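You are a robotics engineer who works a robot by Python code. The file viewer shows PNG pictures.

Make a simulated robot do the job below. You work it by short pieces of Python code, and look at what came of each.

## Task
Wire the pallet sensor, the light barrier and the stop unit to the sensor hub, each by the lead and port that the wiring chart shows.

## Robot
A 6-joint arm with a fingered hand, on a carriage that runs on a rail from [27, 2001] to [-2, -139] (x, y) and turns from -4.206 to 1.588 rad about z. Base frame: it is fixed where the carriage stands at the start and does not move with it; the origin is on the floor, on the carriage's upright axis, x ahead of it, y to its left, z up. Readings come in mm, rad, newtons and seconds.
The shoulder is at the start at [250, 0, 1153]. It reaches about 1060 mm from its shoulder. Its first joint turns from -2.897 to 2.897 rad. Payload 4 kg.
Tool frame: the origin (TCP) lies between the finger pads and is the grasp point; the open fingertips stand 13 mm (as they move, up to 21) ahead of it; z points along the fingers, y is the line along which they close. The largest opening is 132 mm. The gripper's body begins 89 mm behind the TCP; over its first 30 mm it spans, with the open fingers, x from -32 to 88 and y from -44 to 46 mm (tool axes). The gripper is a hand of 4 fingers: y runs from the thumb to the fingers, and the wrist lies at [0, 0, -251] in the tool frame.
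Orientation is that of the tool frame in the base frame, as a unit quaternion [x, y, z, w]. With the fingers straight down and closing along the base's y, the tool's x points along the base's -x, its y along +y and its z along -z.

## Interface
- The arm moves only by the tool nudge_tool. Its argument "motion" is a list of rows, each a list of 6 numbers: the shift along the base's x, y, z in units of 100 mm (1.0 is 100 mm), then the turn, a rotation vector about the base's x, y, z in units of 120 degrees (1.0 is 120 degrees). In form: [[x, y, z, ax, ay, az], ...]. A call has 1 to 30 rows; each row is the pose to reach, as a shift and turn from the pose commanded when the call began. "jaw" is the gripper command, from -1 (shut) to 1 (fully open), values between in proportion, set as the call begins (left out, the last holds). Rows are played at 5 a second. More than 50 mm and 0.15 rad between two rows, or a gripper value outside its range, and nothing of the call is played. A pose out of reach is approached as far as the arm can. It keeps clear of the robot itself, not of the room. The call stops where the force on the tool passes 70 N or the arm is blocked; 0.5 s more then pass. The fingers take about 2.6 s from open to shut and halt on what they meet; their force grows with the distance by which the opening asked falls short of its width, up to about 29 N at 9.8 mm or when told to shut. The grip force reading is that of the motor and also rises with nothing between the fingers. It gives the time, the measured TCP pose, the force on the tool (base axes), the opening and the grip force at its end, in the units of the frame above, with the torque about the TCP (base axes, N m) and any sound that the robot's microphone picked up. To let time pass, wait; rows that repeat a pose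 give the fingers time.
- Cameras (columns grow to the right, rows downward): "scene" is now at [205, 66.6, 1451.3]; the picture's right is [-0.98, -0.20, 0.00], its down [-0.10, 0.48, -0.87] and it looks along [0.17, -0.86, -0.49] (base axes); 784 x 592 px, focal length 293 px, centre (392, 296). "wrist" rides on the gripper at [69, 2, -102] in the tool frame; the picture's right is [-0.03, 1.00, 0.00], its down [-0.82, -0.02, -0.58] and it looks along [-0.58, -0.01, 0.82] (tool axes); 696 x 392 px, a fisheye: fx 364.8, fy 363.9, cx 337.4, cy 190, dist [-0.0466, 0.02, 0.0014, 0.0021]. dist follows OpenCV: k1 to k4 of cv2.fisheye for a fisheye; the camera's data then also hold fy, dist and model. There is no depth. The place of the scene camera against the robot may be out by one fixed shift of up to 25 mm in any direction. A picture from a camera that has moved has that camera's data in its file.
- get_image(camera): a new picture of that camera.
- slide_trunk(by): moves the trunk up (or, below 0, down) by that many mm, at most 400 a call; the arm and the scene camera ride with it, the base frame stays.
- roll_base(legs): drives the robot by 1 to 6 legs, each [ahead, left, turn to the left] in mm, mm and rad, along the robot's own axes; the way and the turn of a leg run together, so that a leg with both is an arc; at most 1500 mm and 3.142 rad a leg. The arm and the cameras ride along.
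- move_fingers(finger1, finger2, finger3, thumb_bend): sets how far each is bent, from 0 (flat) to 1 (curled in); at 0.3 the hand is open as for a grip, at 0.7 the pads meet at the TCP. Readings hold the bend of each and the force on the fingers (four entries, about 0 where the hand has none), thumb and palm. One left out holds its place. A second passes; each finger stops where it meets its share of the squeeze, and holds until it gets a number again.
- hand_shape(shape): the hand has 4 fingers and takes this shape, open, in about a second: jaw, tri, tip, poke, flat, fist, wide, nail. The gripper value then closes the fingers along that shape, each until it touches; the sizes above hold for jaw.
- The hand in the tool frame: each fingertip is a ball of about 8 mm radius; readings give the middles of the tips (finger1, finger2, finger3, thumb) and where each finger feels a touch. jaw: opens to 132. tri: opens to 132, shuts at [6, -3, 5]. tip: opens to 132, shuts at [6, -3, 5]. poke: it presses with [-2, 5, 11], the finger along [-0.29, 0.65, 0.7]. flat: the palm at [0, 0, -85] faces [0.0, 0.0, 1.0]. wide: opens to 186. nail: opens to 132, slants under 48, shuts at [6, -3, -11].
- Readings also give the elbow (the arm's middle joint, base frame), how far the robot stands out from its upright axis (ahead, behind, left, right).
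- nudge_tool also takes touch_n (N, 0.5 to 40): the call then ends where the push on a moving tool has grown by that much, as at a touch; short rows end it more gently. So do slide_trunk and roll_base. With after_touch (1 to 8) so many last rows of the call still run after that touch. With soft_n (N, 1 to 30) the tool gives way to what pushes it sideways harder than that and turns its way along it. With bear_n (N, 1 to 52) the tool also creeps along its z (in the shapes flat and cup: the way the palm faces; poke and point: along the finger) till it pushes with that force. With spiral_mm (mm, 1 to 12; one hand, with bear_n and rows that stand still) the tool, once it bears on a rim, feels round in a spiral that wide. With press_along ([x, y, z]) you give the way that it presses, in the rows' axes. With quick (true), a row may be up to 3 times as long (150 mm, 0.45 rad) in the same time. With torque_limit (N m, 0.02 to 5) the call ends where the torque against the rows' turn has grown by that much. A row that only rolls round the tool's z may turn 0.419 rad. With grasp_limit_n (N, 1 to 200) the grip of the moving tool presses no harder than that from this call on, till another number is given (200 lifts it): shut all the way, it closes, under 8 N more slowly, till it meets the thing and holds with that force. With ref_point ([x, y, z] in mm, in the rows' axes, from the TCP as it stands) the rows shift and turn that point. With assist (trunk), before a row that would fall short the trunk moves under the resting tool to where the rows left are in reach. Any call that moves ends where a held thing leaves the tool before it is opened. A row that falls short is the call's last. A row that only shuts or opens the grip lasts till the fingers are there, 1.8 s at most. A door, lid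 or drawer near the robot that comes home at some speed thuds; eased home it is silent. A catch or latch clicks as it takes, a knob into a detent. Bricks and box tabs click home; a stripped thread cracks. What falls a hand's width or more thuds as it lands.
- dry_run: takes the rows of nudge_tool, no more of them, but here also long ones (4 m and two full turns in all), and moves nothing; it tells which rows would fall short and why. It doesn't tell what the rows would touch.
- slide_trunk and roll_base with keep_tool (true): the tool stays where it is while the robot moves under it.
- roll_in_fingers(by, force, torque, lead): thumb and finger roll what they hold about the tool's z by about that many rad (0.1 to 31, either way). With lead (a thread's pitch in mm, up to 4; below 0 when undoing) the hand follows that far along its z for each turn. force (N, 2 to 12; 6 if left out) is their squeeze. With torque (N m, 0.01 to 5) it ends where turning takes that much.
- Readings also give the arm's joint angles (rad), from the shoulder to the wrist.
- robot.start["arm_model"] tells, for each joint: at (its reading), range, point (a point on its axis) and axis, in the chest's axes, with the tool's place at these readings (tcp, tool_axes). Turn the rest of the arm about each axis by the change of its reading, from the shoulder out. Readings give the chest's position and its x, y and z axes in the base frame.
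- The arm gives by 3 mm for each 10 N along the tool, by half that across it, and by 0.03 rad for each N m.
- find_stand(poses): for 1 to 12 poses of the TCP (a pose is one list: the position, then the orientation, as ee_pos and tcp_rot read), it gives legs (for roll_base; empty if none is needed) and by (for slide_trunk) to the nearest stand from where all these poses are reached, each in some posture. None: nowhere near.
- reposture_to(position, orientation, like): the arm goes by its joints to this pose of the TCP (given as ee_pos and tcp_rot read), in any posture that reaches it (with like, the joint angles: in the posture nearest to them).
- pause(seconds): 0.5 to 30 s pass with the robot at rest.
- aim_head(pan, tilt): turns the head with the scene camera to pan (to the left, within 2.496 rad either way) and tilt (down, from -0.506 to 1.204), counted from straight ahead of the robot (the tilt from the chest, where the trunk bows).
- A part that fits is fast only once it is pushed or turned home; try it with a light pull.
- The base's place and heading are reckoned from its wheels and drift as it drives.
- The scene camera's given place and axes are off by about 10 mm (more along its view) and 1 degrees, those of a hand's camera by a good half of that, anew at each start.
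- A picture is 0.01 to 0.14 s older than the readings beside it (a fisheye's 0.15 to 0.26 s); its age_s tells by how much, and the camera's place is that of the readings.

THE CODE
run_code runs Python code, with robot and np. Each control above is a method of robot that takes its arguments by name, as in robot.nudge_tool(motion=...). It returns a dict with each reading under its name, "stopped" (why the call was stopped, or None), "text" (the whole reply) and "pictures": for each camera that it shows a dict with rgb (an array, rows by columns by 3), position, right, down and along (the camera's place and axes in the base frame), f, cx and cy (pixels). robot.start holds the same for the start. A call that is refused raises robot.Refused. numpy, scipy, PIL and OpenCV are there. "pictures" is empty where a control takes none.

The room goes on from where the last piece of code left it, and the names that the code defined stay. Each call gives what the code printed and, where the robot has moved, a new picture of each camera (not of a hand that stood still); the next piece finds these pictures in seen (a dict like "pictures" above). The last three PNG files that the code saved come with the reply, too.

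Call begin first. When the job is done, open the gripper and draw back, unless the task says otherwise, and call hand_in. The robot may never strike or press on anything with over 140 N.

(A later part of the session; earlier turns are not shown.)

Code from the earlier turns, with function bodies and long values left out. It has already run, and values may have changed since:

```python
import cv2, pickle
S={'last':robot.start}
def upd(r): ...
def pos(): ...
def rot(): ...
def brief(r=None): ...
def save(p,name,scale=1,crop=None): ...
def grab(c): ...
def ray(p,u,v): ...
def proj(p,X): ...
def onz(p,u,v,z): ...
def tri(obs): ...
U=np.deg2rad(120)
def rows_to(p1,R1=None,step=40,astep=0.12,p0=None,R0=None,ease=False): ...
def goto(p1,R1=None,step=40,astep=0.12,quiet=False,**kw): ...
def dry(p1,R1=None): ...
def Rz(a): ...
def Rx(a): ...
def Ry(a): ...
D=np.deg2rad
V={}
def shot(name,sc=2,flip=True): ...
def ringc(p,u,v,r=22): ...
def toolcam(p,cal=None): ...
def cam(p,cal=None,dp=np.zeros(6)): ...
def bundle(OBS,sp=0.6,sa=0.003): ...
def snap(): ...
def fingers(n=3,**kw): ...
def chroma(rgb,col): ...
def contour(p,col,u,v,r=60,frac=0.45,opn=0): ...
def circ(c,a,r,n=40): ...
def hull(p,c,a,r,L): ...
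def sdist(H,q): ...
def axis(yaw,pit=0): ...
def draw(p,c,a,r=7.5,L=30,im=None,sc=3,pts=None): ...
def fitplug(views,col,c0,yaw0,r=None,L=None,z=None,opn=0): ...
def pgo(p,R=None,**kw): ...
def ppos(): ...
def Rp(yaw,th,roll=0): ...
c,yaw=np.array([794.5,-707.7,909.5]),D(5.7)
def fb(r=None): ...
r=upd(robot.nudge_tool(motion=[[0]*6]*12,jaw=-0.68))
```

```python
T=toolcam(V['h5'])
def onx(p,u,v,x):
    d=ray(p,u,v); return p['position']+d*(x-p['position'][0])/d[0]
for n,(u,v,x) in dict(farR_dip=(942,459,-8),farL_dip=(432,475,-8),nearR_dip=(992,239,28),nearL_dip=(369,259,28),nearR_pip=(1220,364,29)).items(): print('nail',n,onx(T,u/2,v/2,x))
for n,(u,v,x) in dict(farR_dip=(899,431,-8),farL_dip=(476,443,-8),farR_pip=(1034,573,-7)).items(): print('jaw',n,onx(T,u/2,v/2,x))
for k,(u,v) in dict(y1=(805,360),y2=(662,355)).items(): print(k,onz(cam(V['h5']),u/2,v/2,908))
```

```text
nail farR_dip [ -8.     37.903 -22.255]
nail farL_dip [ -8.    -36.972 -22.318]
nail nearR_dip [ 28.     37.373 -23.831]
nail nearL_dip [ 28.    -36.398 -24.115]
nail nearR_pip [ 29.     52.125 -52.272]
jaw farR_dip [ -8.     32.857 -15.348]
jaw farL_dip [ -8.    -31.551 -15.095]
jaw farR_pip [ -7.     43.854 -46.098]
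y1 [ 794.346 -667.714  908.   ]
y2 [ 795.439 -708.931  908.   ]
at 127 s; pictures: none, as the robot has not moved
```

```python
PIN=np.array([-18,0,-11.])
c,yaw,rr,LL,C,Q=fitplug(['h5'],'y',np.array([795.4,-709,908]),D(5),r=6.6,L=28,z=908.3,opn=0)
r=upd(robot.nudge_tool(motion=[[0]*6]*5,jaw=-0.71)); print(r['finger_gap'],r['fingertips'])
g=np.array([*(c-3.5*axis(yaw))[:2],908.])+[0,-0.5,0]
Rg=Rp(yaw,-2)
pgo(g+[0,0,20],Rg,step=20); p=shot('h6'); print(ppos())
im=draw(cam(p),c,axis(yaw),6.6,28); save(im,'h6.png',0.6)
```

```text
y [ 795.  -709.1  908.3] yaw 6.6 r 6.6 L 28 med 0.19
19.7 [[17.3, 17.6, -10.5], [-18.4, 17.5, -11.0], [-18.6, -17.1, -11.2], [17.6, -17.9, -10.8]]
{'stopped': None, 'clock': 129.3, 'ee_pos': [775.8, -711.8, 918.2], 'tcp_rot': [-0.056, 0.998, -0.003, -0.017], 'ft_force': [0.9, 0.3, 0.7], 'wrist_torque': [0.01, 0.0, -0.03], 'finger_gap': 19.7, 'grasp_force': 0.2}
[ 794.132 -709.582  928.117]
at 130 s; pictures: scene, wrist, h6.png
```

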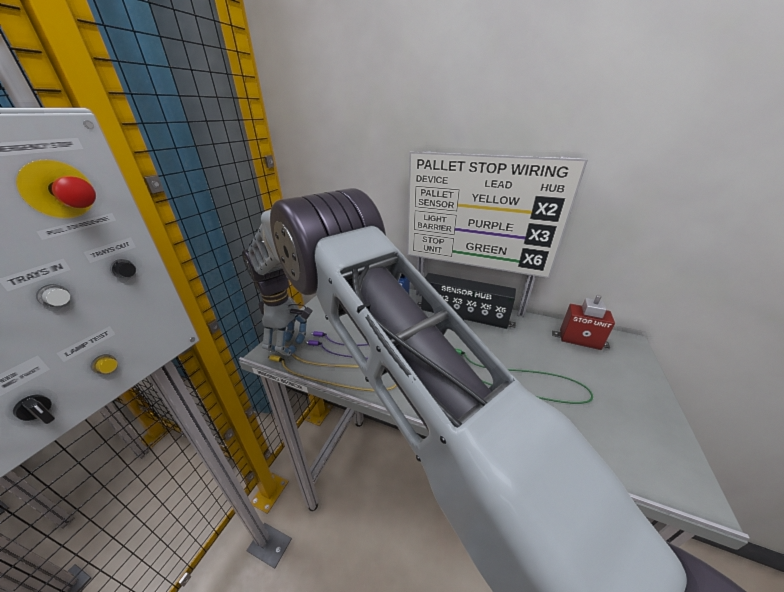

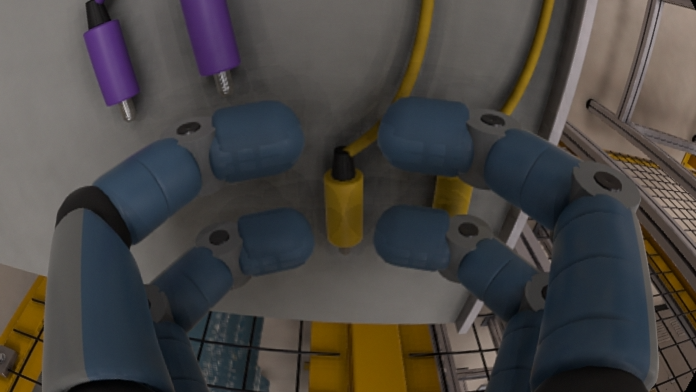

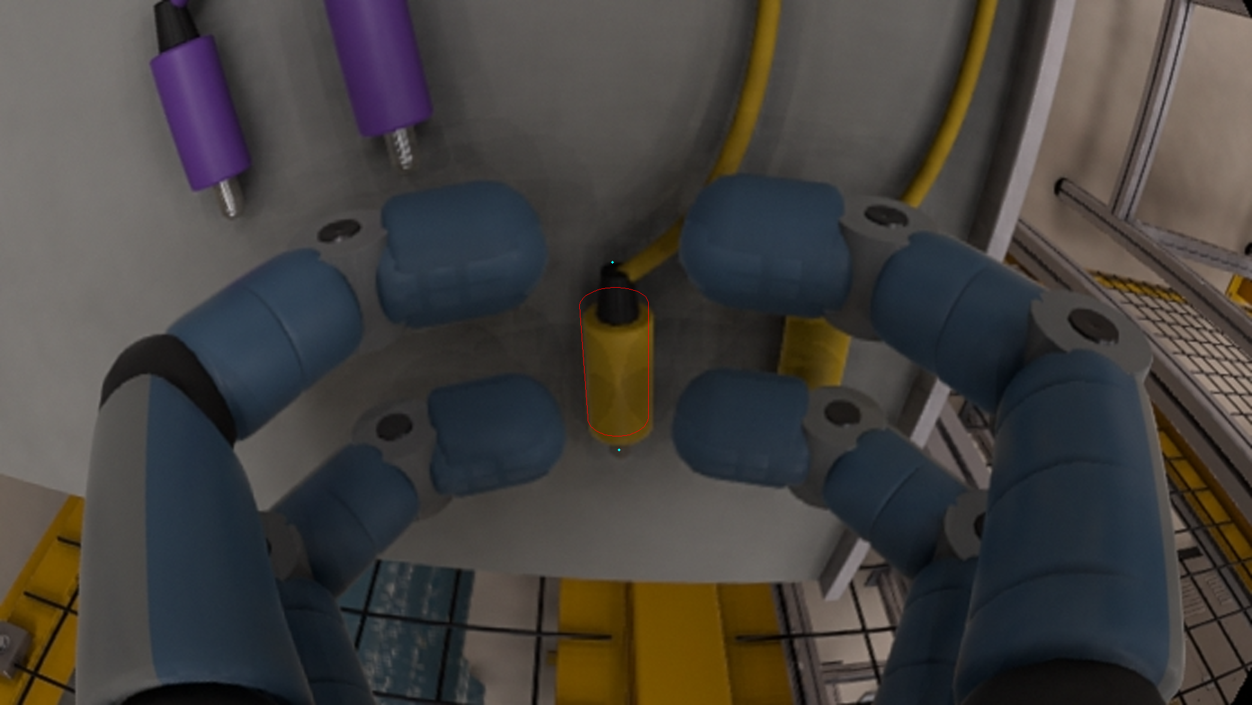

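```python
def nudge(d,rv=(0,0,0),n=1,hold=0,**kw):
    d=np.asarray(d,float);rv=np.asarray(rv,float)
    rows=[[float(x) for x in list(d*i/n/100)+list(rv*i/n/U)] for i in range(1,n+1)]
    return upd(robot.nudge_tool(motion=rows+[rows[-1]]*hold,**kw))
c,yaw,rr,LL,C,Q=fitplug(['h6'],'y',c,yaw,r=6.6,L=28,z=908.3,opn=0)
g=np.array([*(c-3.5*axis(yaw))[:2],908.])+[0,-0.5,0]
d=g-ppos(); print(d)
nudge([d[0],d[1],-9],n=2)
r=nudge([0,0,-15],n=10,touch_n=3); fb(); print(ppos())
p=shot('h7'); fb()
```

```text
y [ 797.3 -708.2  908.3] yaw 6.1 r 6.6 L 28 med 0.19
[ -0.309   0.522 -20.117]
{'ee_pos': [774.7, -711.9, 905.1], 'ft_force': [1.4, -0.5, 1.6], 'wrist_torque': [0.02, -0.04, 0.0], 'grasp_force': 0.0, 'bend': [0.7, 0.7, 0.7, 0.54], 'finger forces': [0.0, 1.2, 0.0, 0.1, 0.0, 0.0], 'fingertips': [[17.3, 17.6, -10.5], [-17.2, 17.7, -10.8], [-18.6, -17.1, -11.2], [17.6, -17.9, -10.8]], 'touch': [None, [-18.5, 40.2, -7.6], None, None]} ["stopped in row 5: the force on the tool changed by as much as was asked; the commanded pose now lies on the row's line, as far along as the tool got"]
[ 792.949 -709.845  915.48 ]
{'ee_pos': [774.7, -711.9, 905.2], 'ft_force': [-0.2, 0.2, 1.3], 'wrist_torque': [0.05, -0.01, 0.0], 'grasp_force': 0.1, 'bend': [0.7, 0.7, 0.7, 0.54], 'finger forces': [0.0, 1.1, 0.0, 0.0, 0.1, 0.0], 'fingertips': [[17.3, 17.6, -10.5], [-17.2, 17.7, -10.8], [-18.6, -17.1, -11.2], [17.6, -17.9, -10.8]], 'touch': [None, [-19.3, 40.3, -8.8], None, None]} []
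at 133 s; pictures: scene, wrist, h7.png
```

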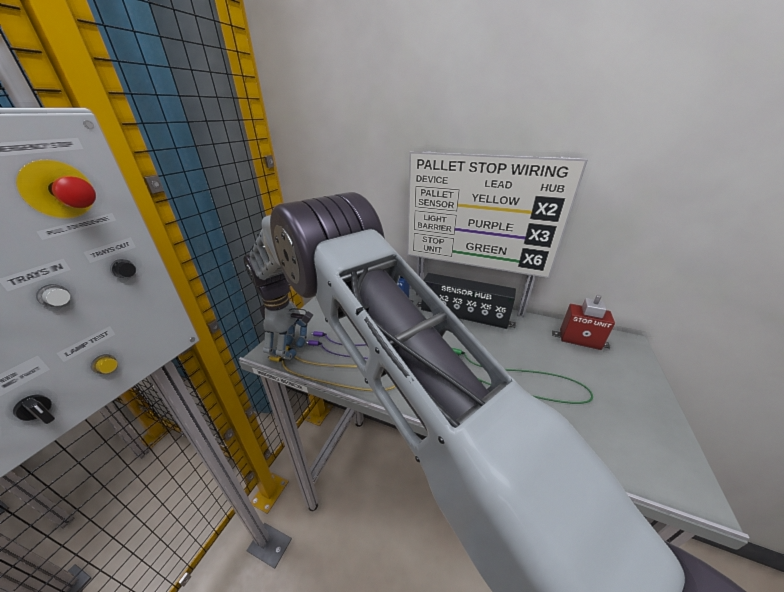

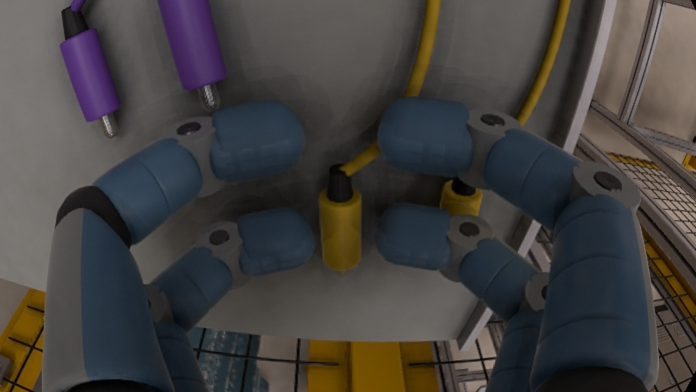

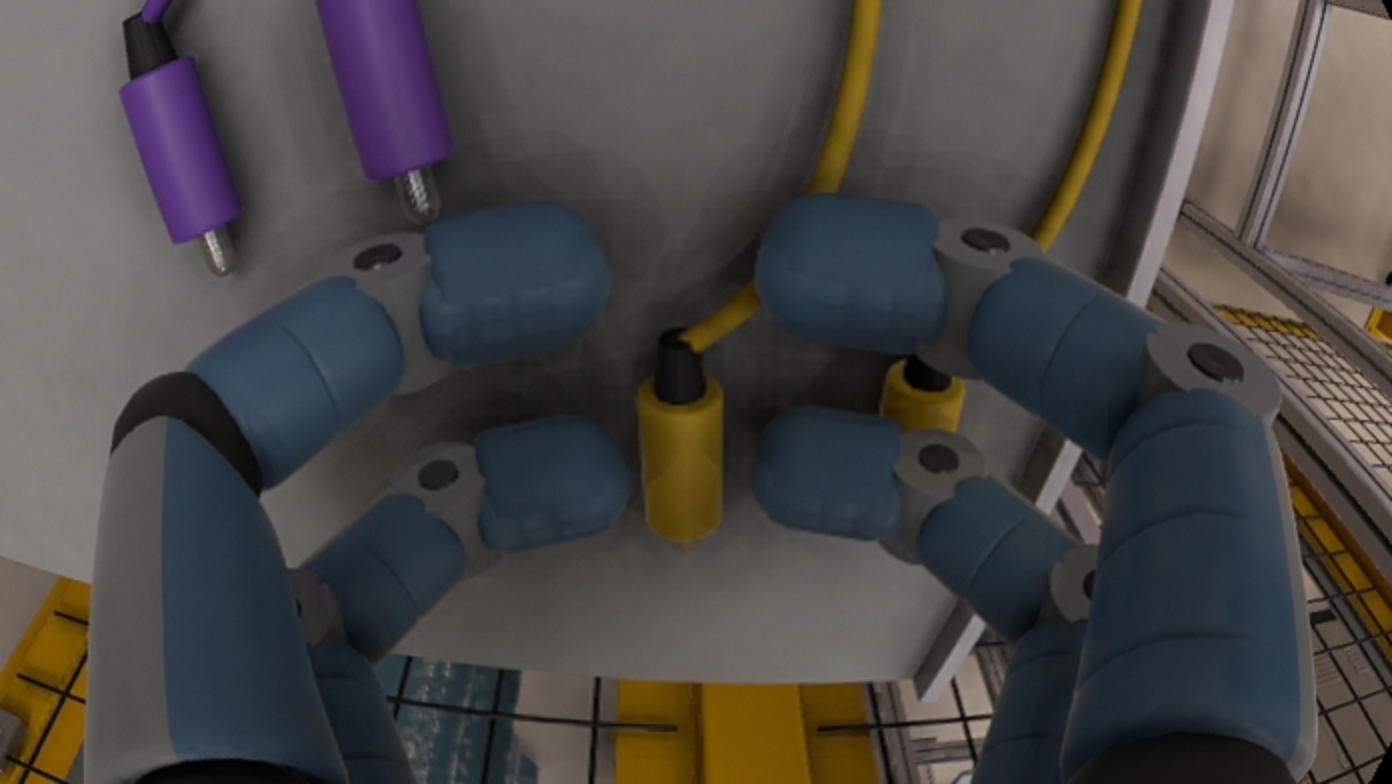

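```python
nudge([0,-1,0.8],n=1)
r=nudge([0,0,0],n=1,hold=5,jaw=-1,grasp_limit_n=5); fb(); print(r['finger_gap'])
r=nudge([13,-13,0],n=6); fb(); print(r['finger_gap'])
p=shot('h8')
```

```text
{'ee_pos': [774.3, -712.2, 906.2], 'ft_force': [-0.2, 1.2, 0.1], 'wrist_torque': [-0.03, -0.03, 0.02], 'grasp_force': 4.7, 'bend': [0.76, 0.73, 0.73, 0.87], 'finger forces': [0.1, 4.8, 4.5, 0.0, 0.0, 0.1], 'fingertips': [[17.1, 5.4, -12.1], [-17.7, 11.2, -11.0], [-17.6, -11.9, -11.3], [18.2, -7.3, -11.7]], 'touch': [None, [-21.3, 5.8, -2.8], [-22.0, -6.8, -2.8], None]} []
2.5
{'ee_pos': [787.0, -725.7, 908.4], 'ft_force': [-1.0, 0.9, 2.8], 'wrist_torque': [0.02, -0.04, 0.02], 'grasp_force': 5.3, 'bend': [0.76, 0.76, 0.75, 0.86], 'finger forces': [0.0, 0.1, 0.0, 0.0, 0.0, 0.0], 'fingertips': [[18.4, 4.7, -11.2], [-18.3, 6.7, -13.5], [-17.5, -6.8, -13.4], [17.2, -7.0, -10.5]], 'touch': None} []
0.3
at 137 s; pictures: scene, wrist, h8.png
```

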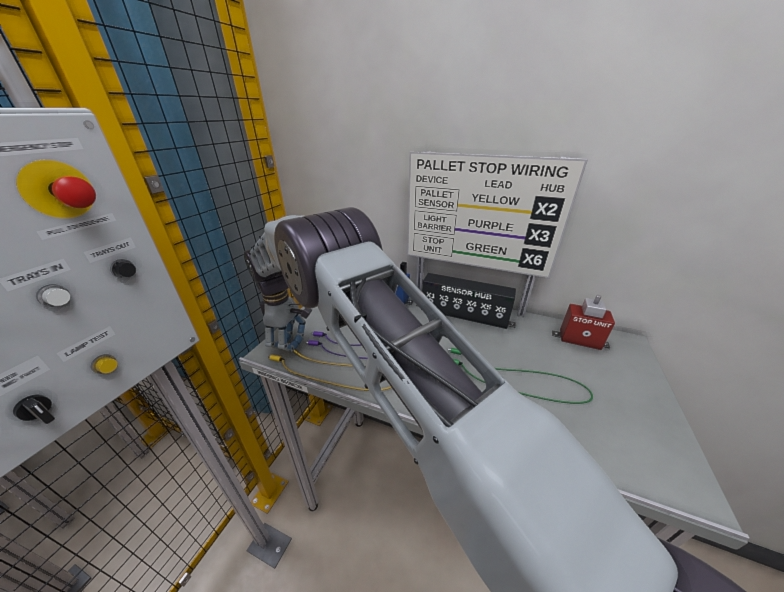

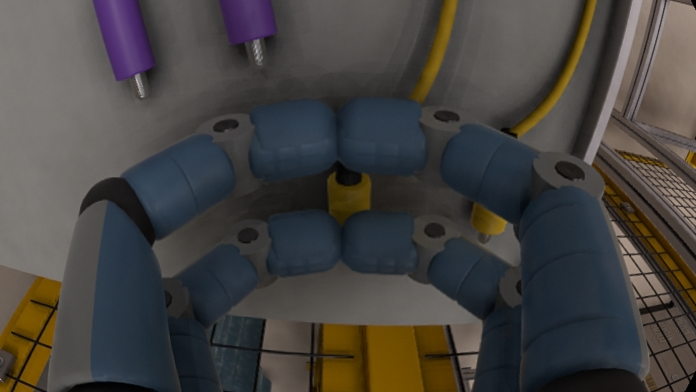

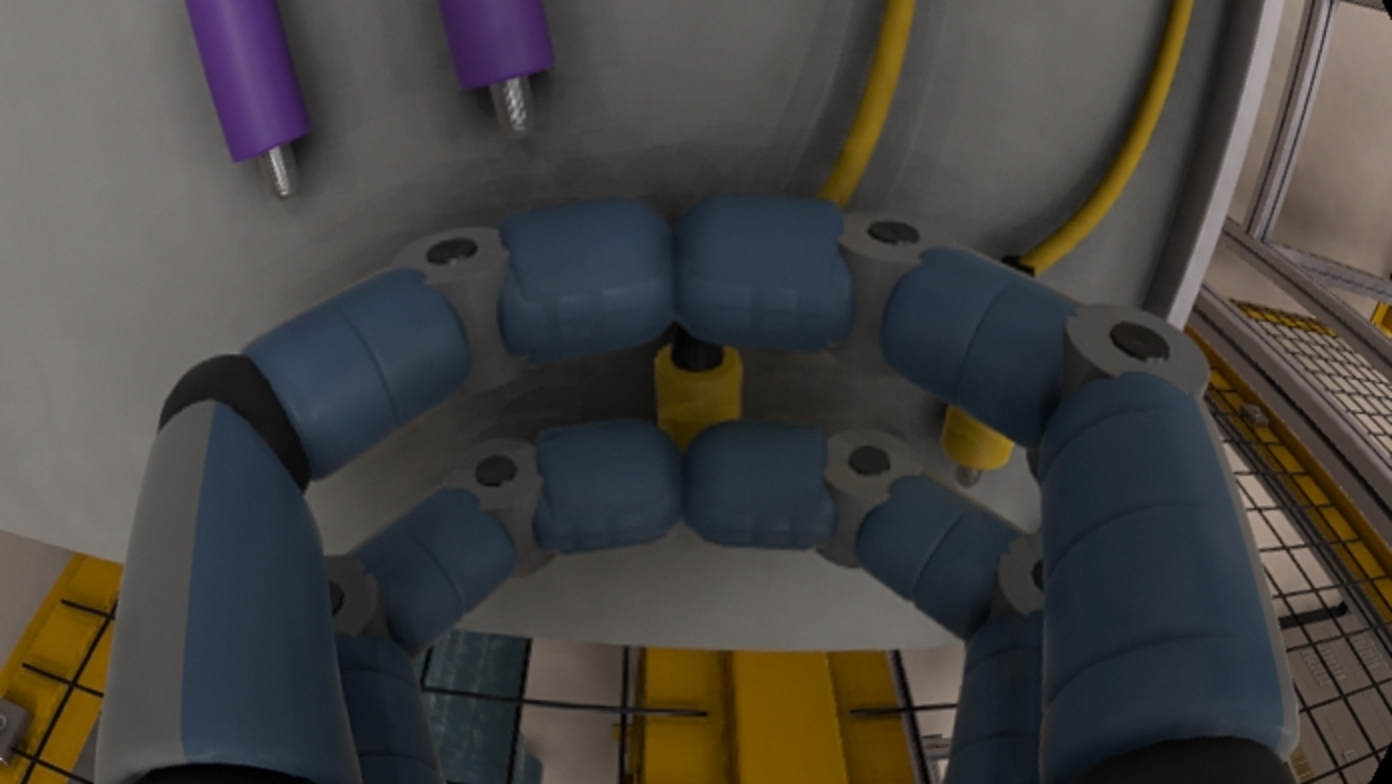

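```python
nudge([0,0,6],n=1)
r=nudge([0,0,0],n=1,hold=4,jaw=-0.68); print(r['finger_gap'])
nudge([0,0,6],n=1)
p=shot('h9')
c0=onz(cam(p),347,205,908.3)
c,yaw,rr,LL,C,Q=fitplug(['h9'],'y',c0,yaw,r=6.6,L=28,z=908.3,opn=0)
save(draw(C[0],c,axis(yaw),6.6,28,pts=Q[0]),'h9.png',0.6); print(ppos())
```

```text
20.9
y [ 804.6 -717.6  908.3] yaw 4.9 r 6.6 L 28 med 0.36
[ 805.853 -722.681  929.08 ]
at 141 s; pictures: scene, wrist, h9.png
```

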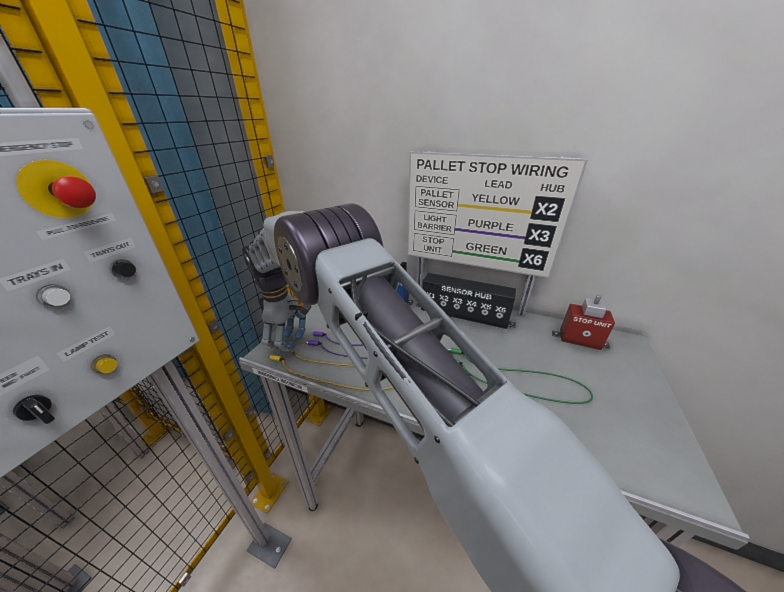

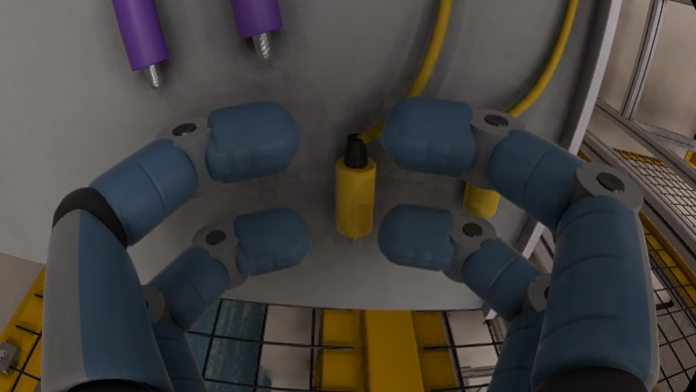

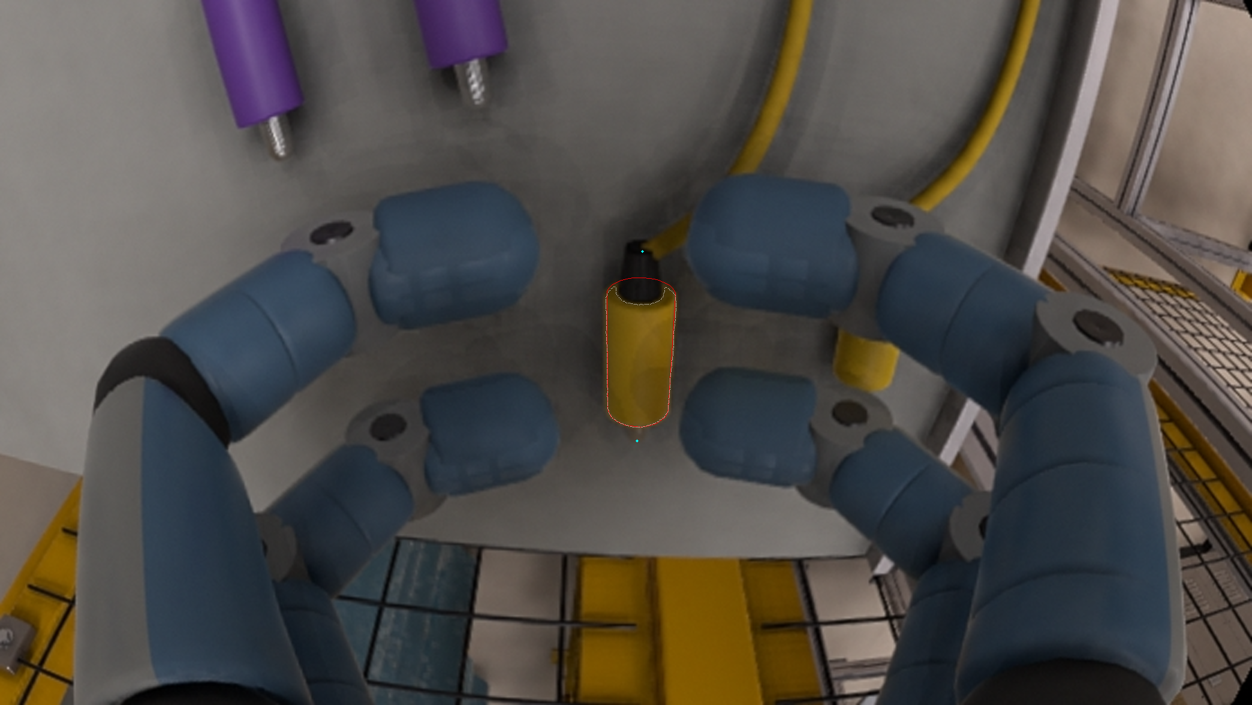

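```python
g=np.array([*(c-3.5*axis(yaw))[:2],908.])
d=g-ppos(); print(d)
nudge([d[0],d[1]-1,-6],rv=[0,0,D(-1.2)],n=2)
nudge([0,0,-7],n=3,touch_n=3); fb()
nudge([0,-5,0],n=3)
r=nudge([0,0,-12],n=8,touch_n=3); fb(); print(ppos())
p=shot('h10'); fb()
```

```text
[ -4.7     4.764 -21.08 ]
{'ee_pos': [782.8, -721.3, 905.5], 'ft_force': [0.2, 1.4, -0.4], 'wrist_torque': [0.03, 0.02, 0.01], 'grasp_force': 0.0, 'bend': [0.69, 0.69, 0.69, 0.53], 'finger forces': [0.1, 0.0, 0.1, 0.0, 0.0, 0.0], 'fingertips': [[17.6, 18.4, -10.7], [-18.3, 19.6, -11.0], [-18.5, -19.4, -11.2], [17.7, -19.0, -11.4]], 'touch': None} []
{'ee_pos': [782.5, -726.7, 899.5], 'ft_force': [0.3, -0.3, 2.1], 'wrist_torque': [0.02, 0.0, 0.01], 'grasp_force': 0.0, 'bend': [0.7, 0.69, 0.69, 0.53], 'finger forces': [0.1, 0.0, 0.0, 0.1, 0.0, 0.0], 'fingertips': [[17.6, 18.4, -10.7], [-18.3, 19.6, -11.0], [-18.5, -19.4, -11.2], [17.7, -19.0, -11.4]], 'touch': None} ["stopped in row 7: the force on the tool changed by as much as was asked; the commanded pose now lies on the row's line, as far along as the tool got"]
[ 800.776 -724.899  909.881]
{'ee_pos': [782.6, -726.7, 900.0], 'ft_force': [-0.6, -0.1, 2.5], 'wrist_torque': [0.05, 0.04, 0.04], 'grasp_force': 0.1, 'bend': [0.69, 0.69, 0.69, 0.53], 'finger forces': [0.0, 0.0, 0.1, 0.0, 0.0, 0.0], 'fingertips': [[17.6, 18.4, -10.7], [-18.3, 19.6, -11.0], [-18.5, -19.4, -11.2], [17.7, -19.0, -11.4]], 'touch': None} []
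at 146 s; pictures: scene, wrist, h10.png
```

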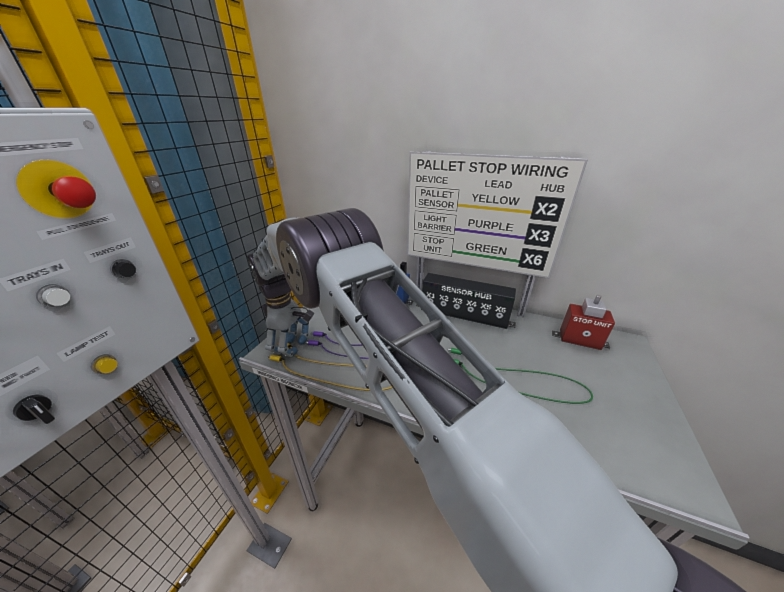

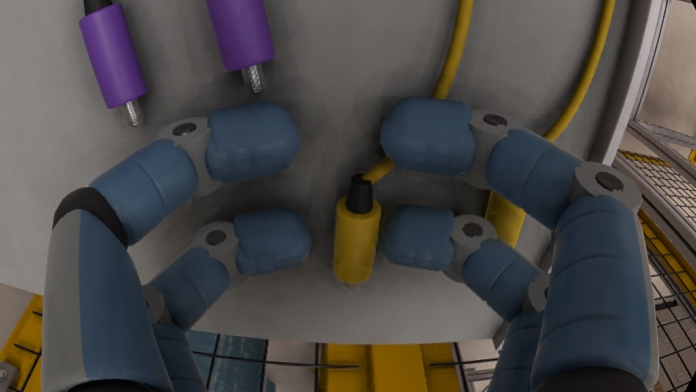

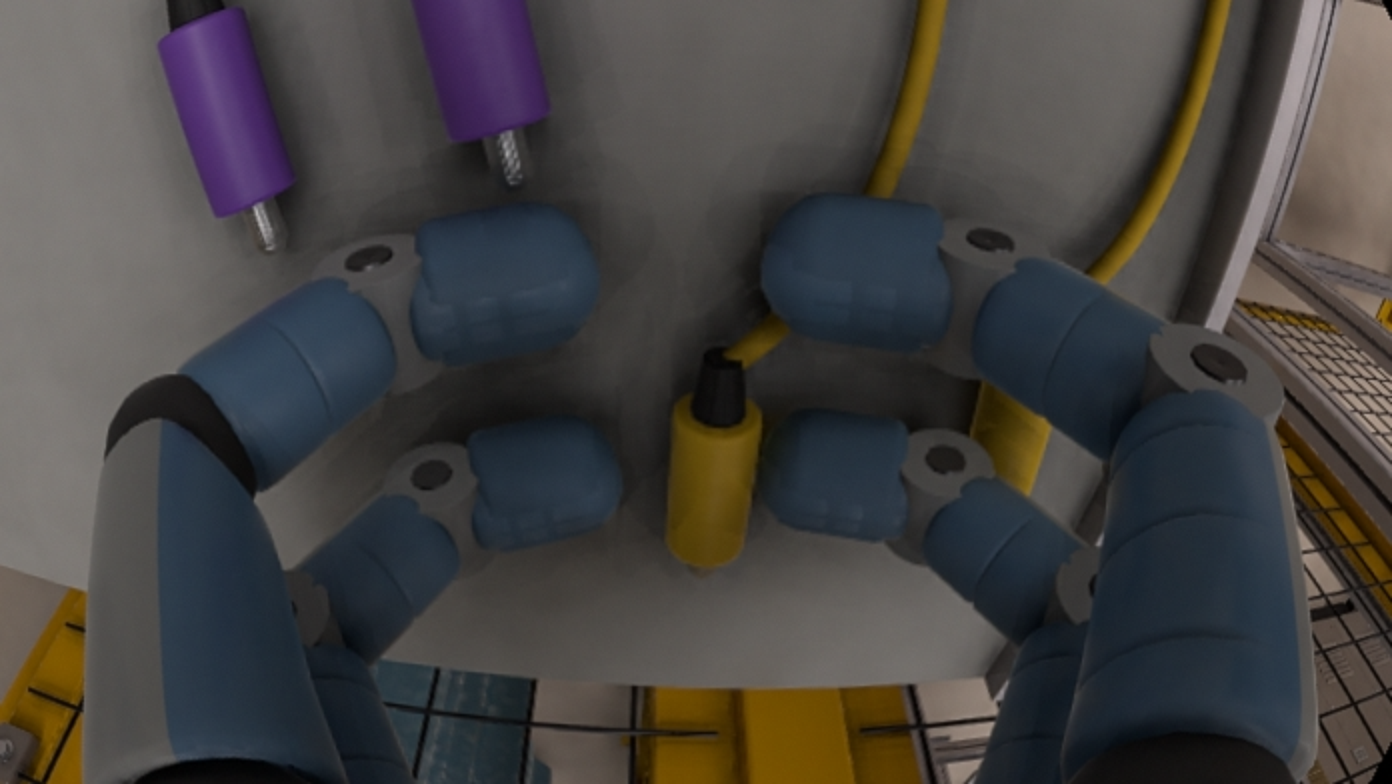

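```python
r=nudge([0,0,0],n=1,hold=7,jaw=-1,grasp_limit_n=6,bear_n=3); fb(); print(r['finger_gap'])
p=shot('h11'); fb()
r=nudge([0,0,16],n=4); fb(); print(r['finger_gap'])
p=shot('h12'); fb()
```

```text
{'ee_pos': [781.6, -725.8, 899.4], 'ft_force': [-0.3, 0.1, 2.0], 'wrist_torque': [0.03, 0.03, -0.02], 'grasp_force': 5.5, 'bend': [0.75, 0.73, 0.72, 0.84], 'finger forces': [0.0, 4.1, 5.0, 0.1, 0.1, 0.1], 'fingertips': [[17.4, 6.8, -10.8], [-18.1, 12.4, -11.4], [-18.7, -13.1, -10.9], [18.2, -3.8, -11.3]], 'touch': [None, [-18.8, 7.2, -9.4], [-18.3, -5.9, -8.5], None]} []
0.0
{'ee_pos': [781.6, -725.8, 899.4], 'ft_force': [0.4, 0.9, 3.1], 'wrist_torque': [0.01, 0.02, -0.02], 'grasp_force': 5.6, 'bend': [0.75, 0.73, 0.72, 0.84], 'finger forces': [0.0, 4.1, 5.4, 0.0, 0.0, 0.1], 'fingertips': [[17.4, 6.8, -10.8], [-18.1, 12.4, -11.4], [-18.7, -13.1, -10.9], [18.2, -3.8, -11.3]], 'touch': [None, [-18.4, 6.9, -10.5], [-18.3, -7.3, -9.1], None]} []
{'ee_pos': [781.9, -726.1, 915.3], 'ft_force': [0.2, 0.1, -0.1], 'wrist_torque': [0.0, 0.01, 0.02], 'grasp_force': 5.8, 'bend': [0.75, 0.73, 0.72, 0.84], 'finger forces': [0.0, 4.2, 4.3, 0.0, 0.1, 0.0], 'fingertips': [[17.4, 6.8, -10.8], [-18.1, 12.4, -11.4], [-18.7, -13.1, -10.9], [17.8, -4.5, -11.2]], 'touch': [None, [-18.8, 7.1, -10.2], [-17.9, -6.6, -9.5], None]} []
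0.0
{'ee_pos': [782.1, -726.1, 915.3], 'ft_force': [0.3, 0.2, -0.1], 'wrist_torque': [0.04, -0.01, 0.03], 'grasp_force': 6.3, 'bend': [0.75, 0.73, 0.72, 0.84], 'finger forces': [0.1, 4.1, 4.2, 0.0, 0.0, 0.0], 'fingertips': [[17.4, 6.8, -10.8], [-18.1, 12.4, -11.4], [-18.7, -13.1, -10.9], [17.8, -4.5, -11.2]], 'touch': [None, [-19.0, 6.8, -9.6], [-17.1, -7.1, -9.4], None]} []
at 151 s; pictures: scene, wrist, h11.png, h12.png
```

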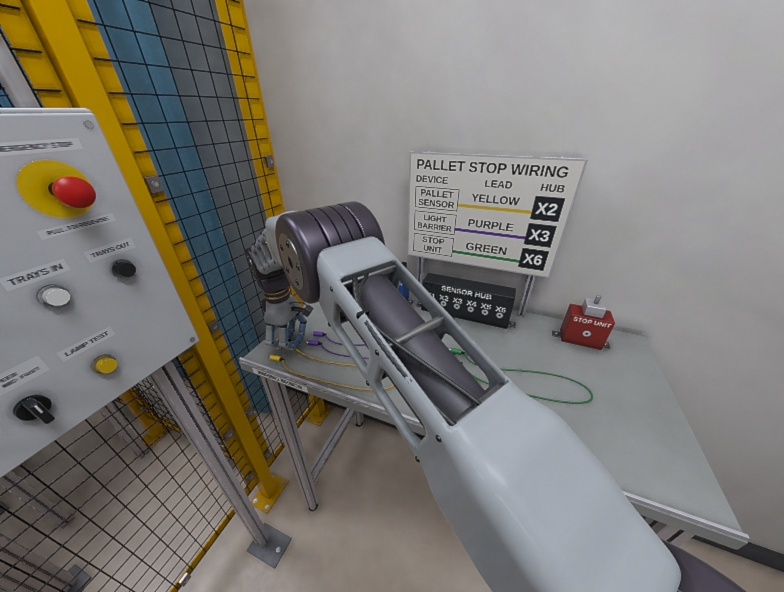

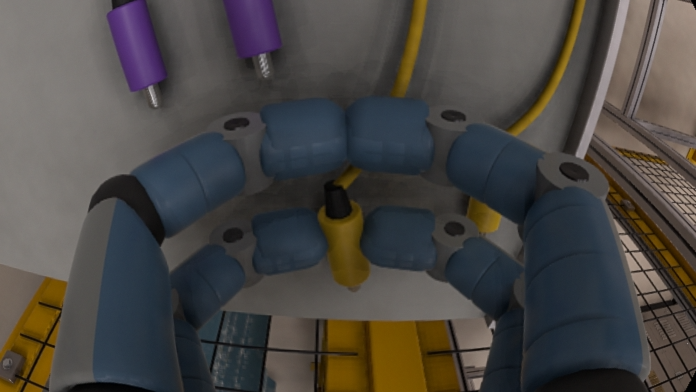

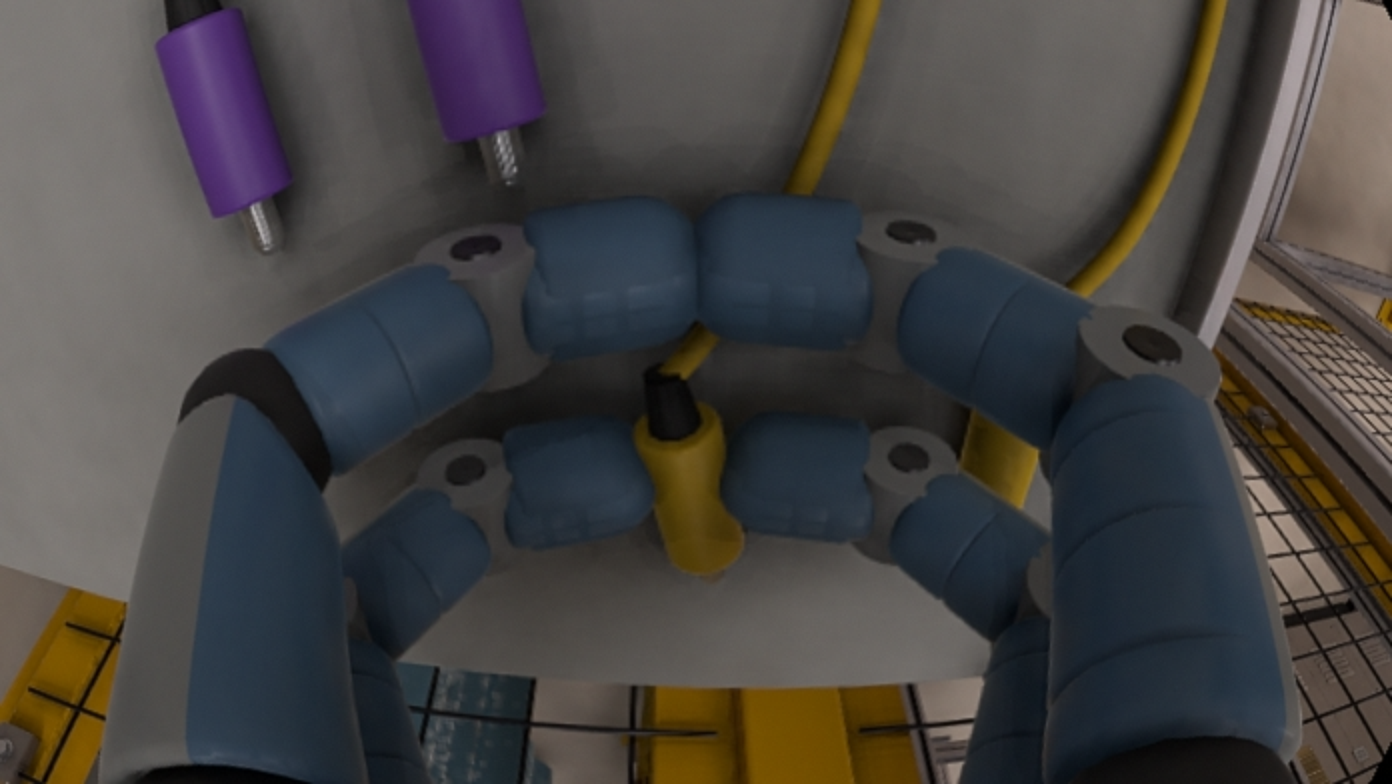

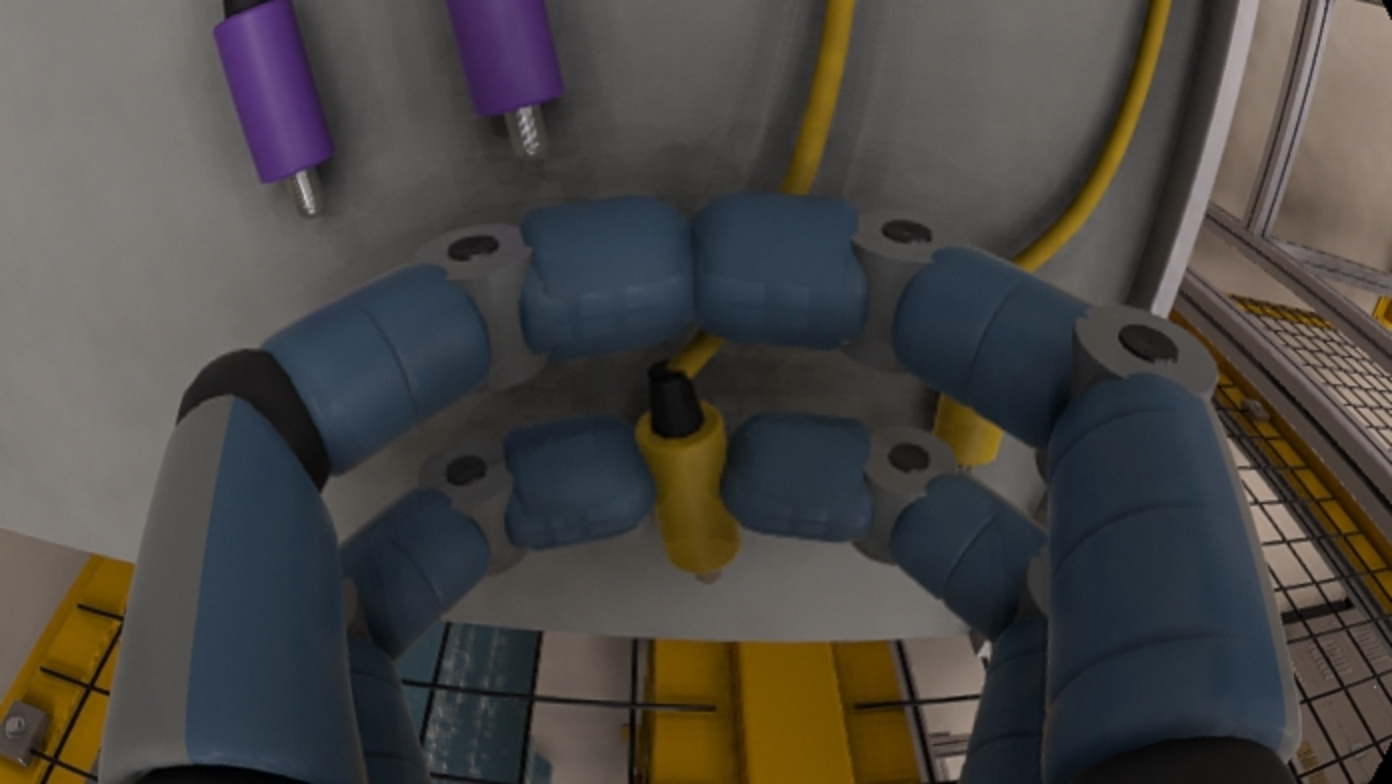

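```python
ims=[]
for f in (10,16,24):
    r=nudge([0,0,0],n=1,hold=6,jaw=-1,grasp_limit_n=f); r=upd(robot.pause(seconds=1.5)); fb()
    p=grab('wrist'); ims.append(cv2.resize(p['rgb'][150:310,270:420],None,fx=3,fy=3,interpolation=cv2.INTER_CUBIC))
    if r['touch'] is None or r['touch'][1] is None or r['touch'][1][2]>-7: break
save(np.hstack(ims),'a.png')
```

```text
{'ee_pos': [782.1, -726.1, 915.3], 'ft_force': [-0.5, -0.1, -0.3], 'wrist_torque': [0.01, -0.01, 0.0], 'grasp_force': 9.8, 'bend': [0.75, 0.73, 0.73, 0.84], 'finger forces': [0.0, 7.4, 7.2, 0.0, 0.0, 0.0], 'fingertips': [[17.4, 6.8, -10.8], [-18.2, 12.5, -11.9], [-18.0, -11.9, -11.7], [18.3, -3.5, -11.0]], 'touch': [None, [-19.4, 6.9, -9.4], [-17.6, -7.5, -9.2], None]} []
{'ee_pos': [782.1, -726.1, 915.3], 'ft_force': [0.1, 0.0, 0.0], 'wrist_torque': [0.04, 0.03, 0.01], 'grasp_force': 16.0, 'bend': [0.75, 0.73, 0.73, 0.84], 'finger forces': [0.0, 11.8, 11.8, 0.0, 0.0, 0.0], 'fingertips': [[17.9, 6.2, -10.4], [-18.2, 12.5, -11.9], [-18.4, -12.2, -12.5], [18.3, -3.5, -11.0]], 'touch': [None, [-19.3, 6.4, -10.0], [-17.1, -6.6, -9.7], None]} []
{'ee_pos': [782.1, -726.1, 915.3], 'ft_force': [-0.2, 0.0, -0.1], 'wrist_torque': [0.01, 0.01, 0.0], 'grasp_force': 24.5, 'bend': [0.76, 0.73, 0.73, 0.84], 'finger forces': [0.0, 19.2, 19.1, 0.1, 0.1, 0.1], 'fingertips': [[17.9, 6.2, -10.4], [-18.5, 11.0, -11.2], [-18.7, -10.0, -12.9], [18.3, -3.5, -11.0]], 'touch': [None, [-19.2, 6.3, -8.3], [-17.1, -6.6, -9.1], None]} []
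at 160 s; pictures: scene, wrist, a.png
```

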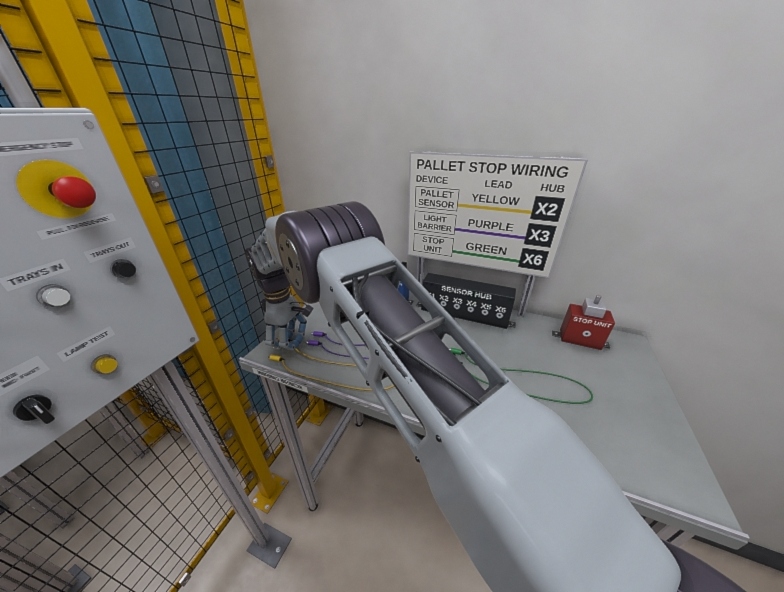

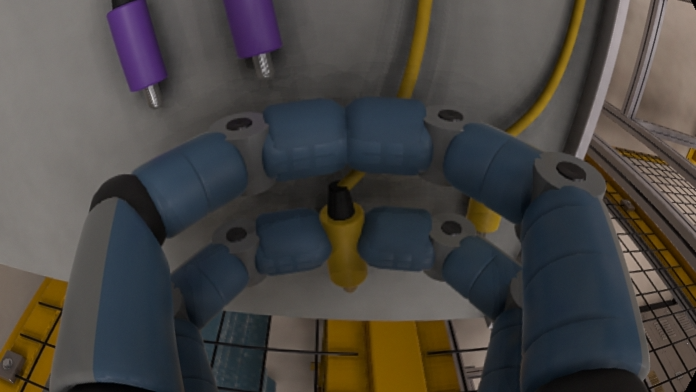

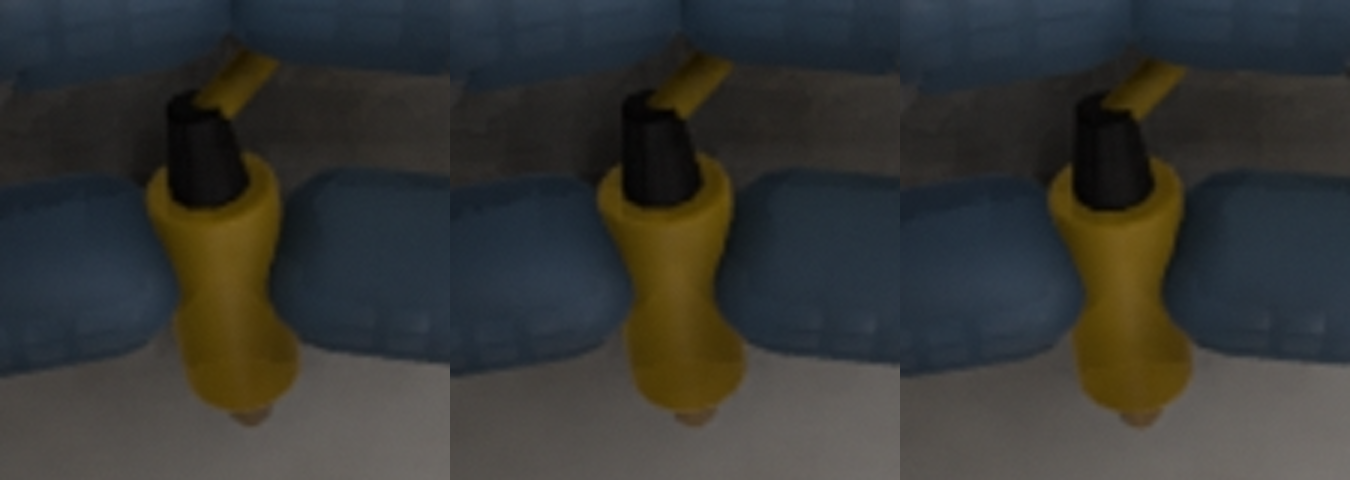

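```python
r=nudge([0,0,0],n=1,hold=3,jaw=-1,grasp_limit_n=18)
DIM=dict(r=6.8,L=28.,rp=2.4,Lp=9.5,Lt=10.,rt0=4.5,rt1=3.0)
def cvx(q): return q[cv2.convexHull(q.astype(np.float32),returnPoints=False)[:,0]]
def parts(p,c,a,d=None):
    d=d or DIM; f=c+a*d['L']/2; b=c-a*d['L']/2
    body=cvx(proj(p,np.vstack([circ(f,a,d['r']),circ(b,a,d['r'])])))
    pin=[circ(f,a,d['rp'])]+[circ(f+a*(d['Lp']-d['rp']+d['rp']*np.sin(t)),a,d['rp']*np.cos(t)+1e-3) for t in np.linspace(0,np.pi/2,6)]
    pin=cvx(proj(p,np.vstack(pin)))
    tail=cvx(proj(p,np.vstack([circ(b,a,d['rt0']),circ(b-a*d['Lt'],a,d['rt1'])])))
    return body,pin,tail,proj(p,circ(b,a,d['r']))
def zoom(p,c,a,R=70,sc=5,gain=1.8,extra=[],ctr=None):
    u,v=(proj(p,c) if ctr is None else np.array(ctr)).round().astype(int)
    im=cv2.getRectSubPix(p['rgb'],(2*R+1,2*R+1),(float(u),float(v)))
    im=cv2.resize(np.clip(im.astype(np.float32)*gain,0,255).astype(np.uint8),None,fx=sc,fy=sc,interpolation=cv2.INTER_CUBIC); raw=im.copy()
    f=lambda q:np.round(((np.asarray(q)-[u-R,v-R])+.5)*sc-.5).astype(np.int32)
    for q,col in zip(parts(p,c,a),[(255,0,0),(0,255,255),(0,255,0),(255,0,0)]): cv2.polylines(im,[f(q)],True,col,1)
    for q in extra: cv2.polylines(im,[f(q)],True,(255,0,255),1)
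    return np.hstack([raw,im])
c,yaw,rr,LL,C,Q=fitplug(['v9','v10','h5','h6'],'p',np.array([741.2,-793.6,909]),D(14))
cp2,yp2=c,yaw
c,yaw,rr,LL,C,Q=fitplug(['h6'],'p',cp2,yp2,z=cp2[2])
c2,yaw2,rr,LL,C2,Q=fitplug(['v9'],'p',np.array([731.8,-755.8,909]),yp2,z=cp2[2])
save(np.vstack([zoom(C[0],c,axis(yaw)),zoom(C2[0],c2,axis(yaw2))]),'a.png')
```

```text
p [ 743.2 -793.9  908. ] yaw 13.8 r 6.62 L 28.1 med 0.68
p [ 743.2 -793.8  908. ] yaw 13.9 r 6.63 L 28.1 med 0.16
p [ 732.1 -756.8  908. ] yaw 14.1 r 6.52 L 28.0 med 0.1
at 161 s; pictures: scene, wrist, a.png
```

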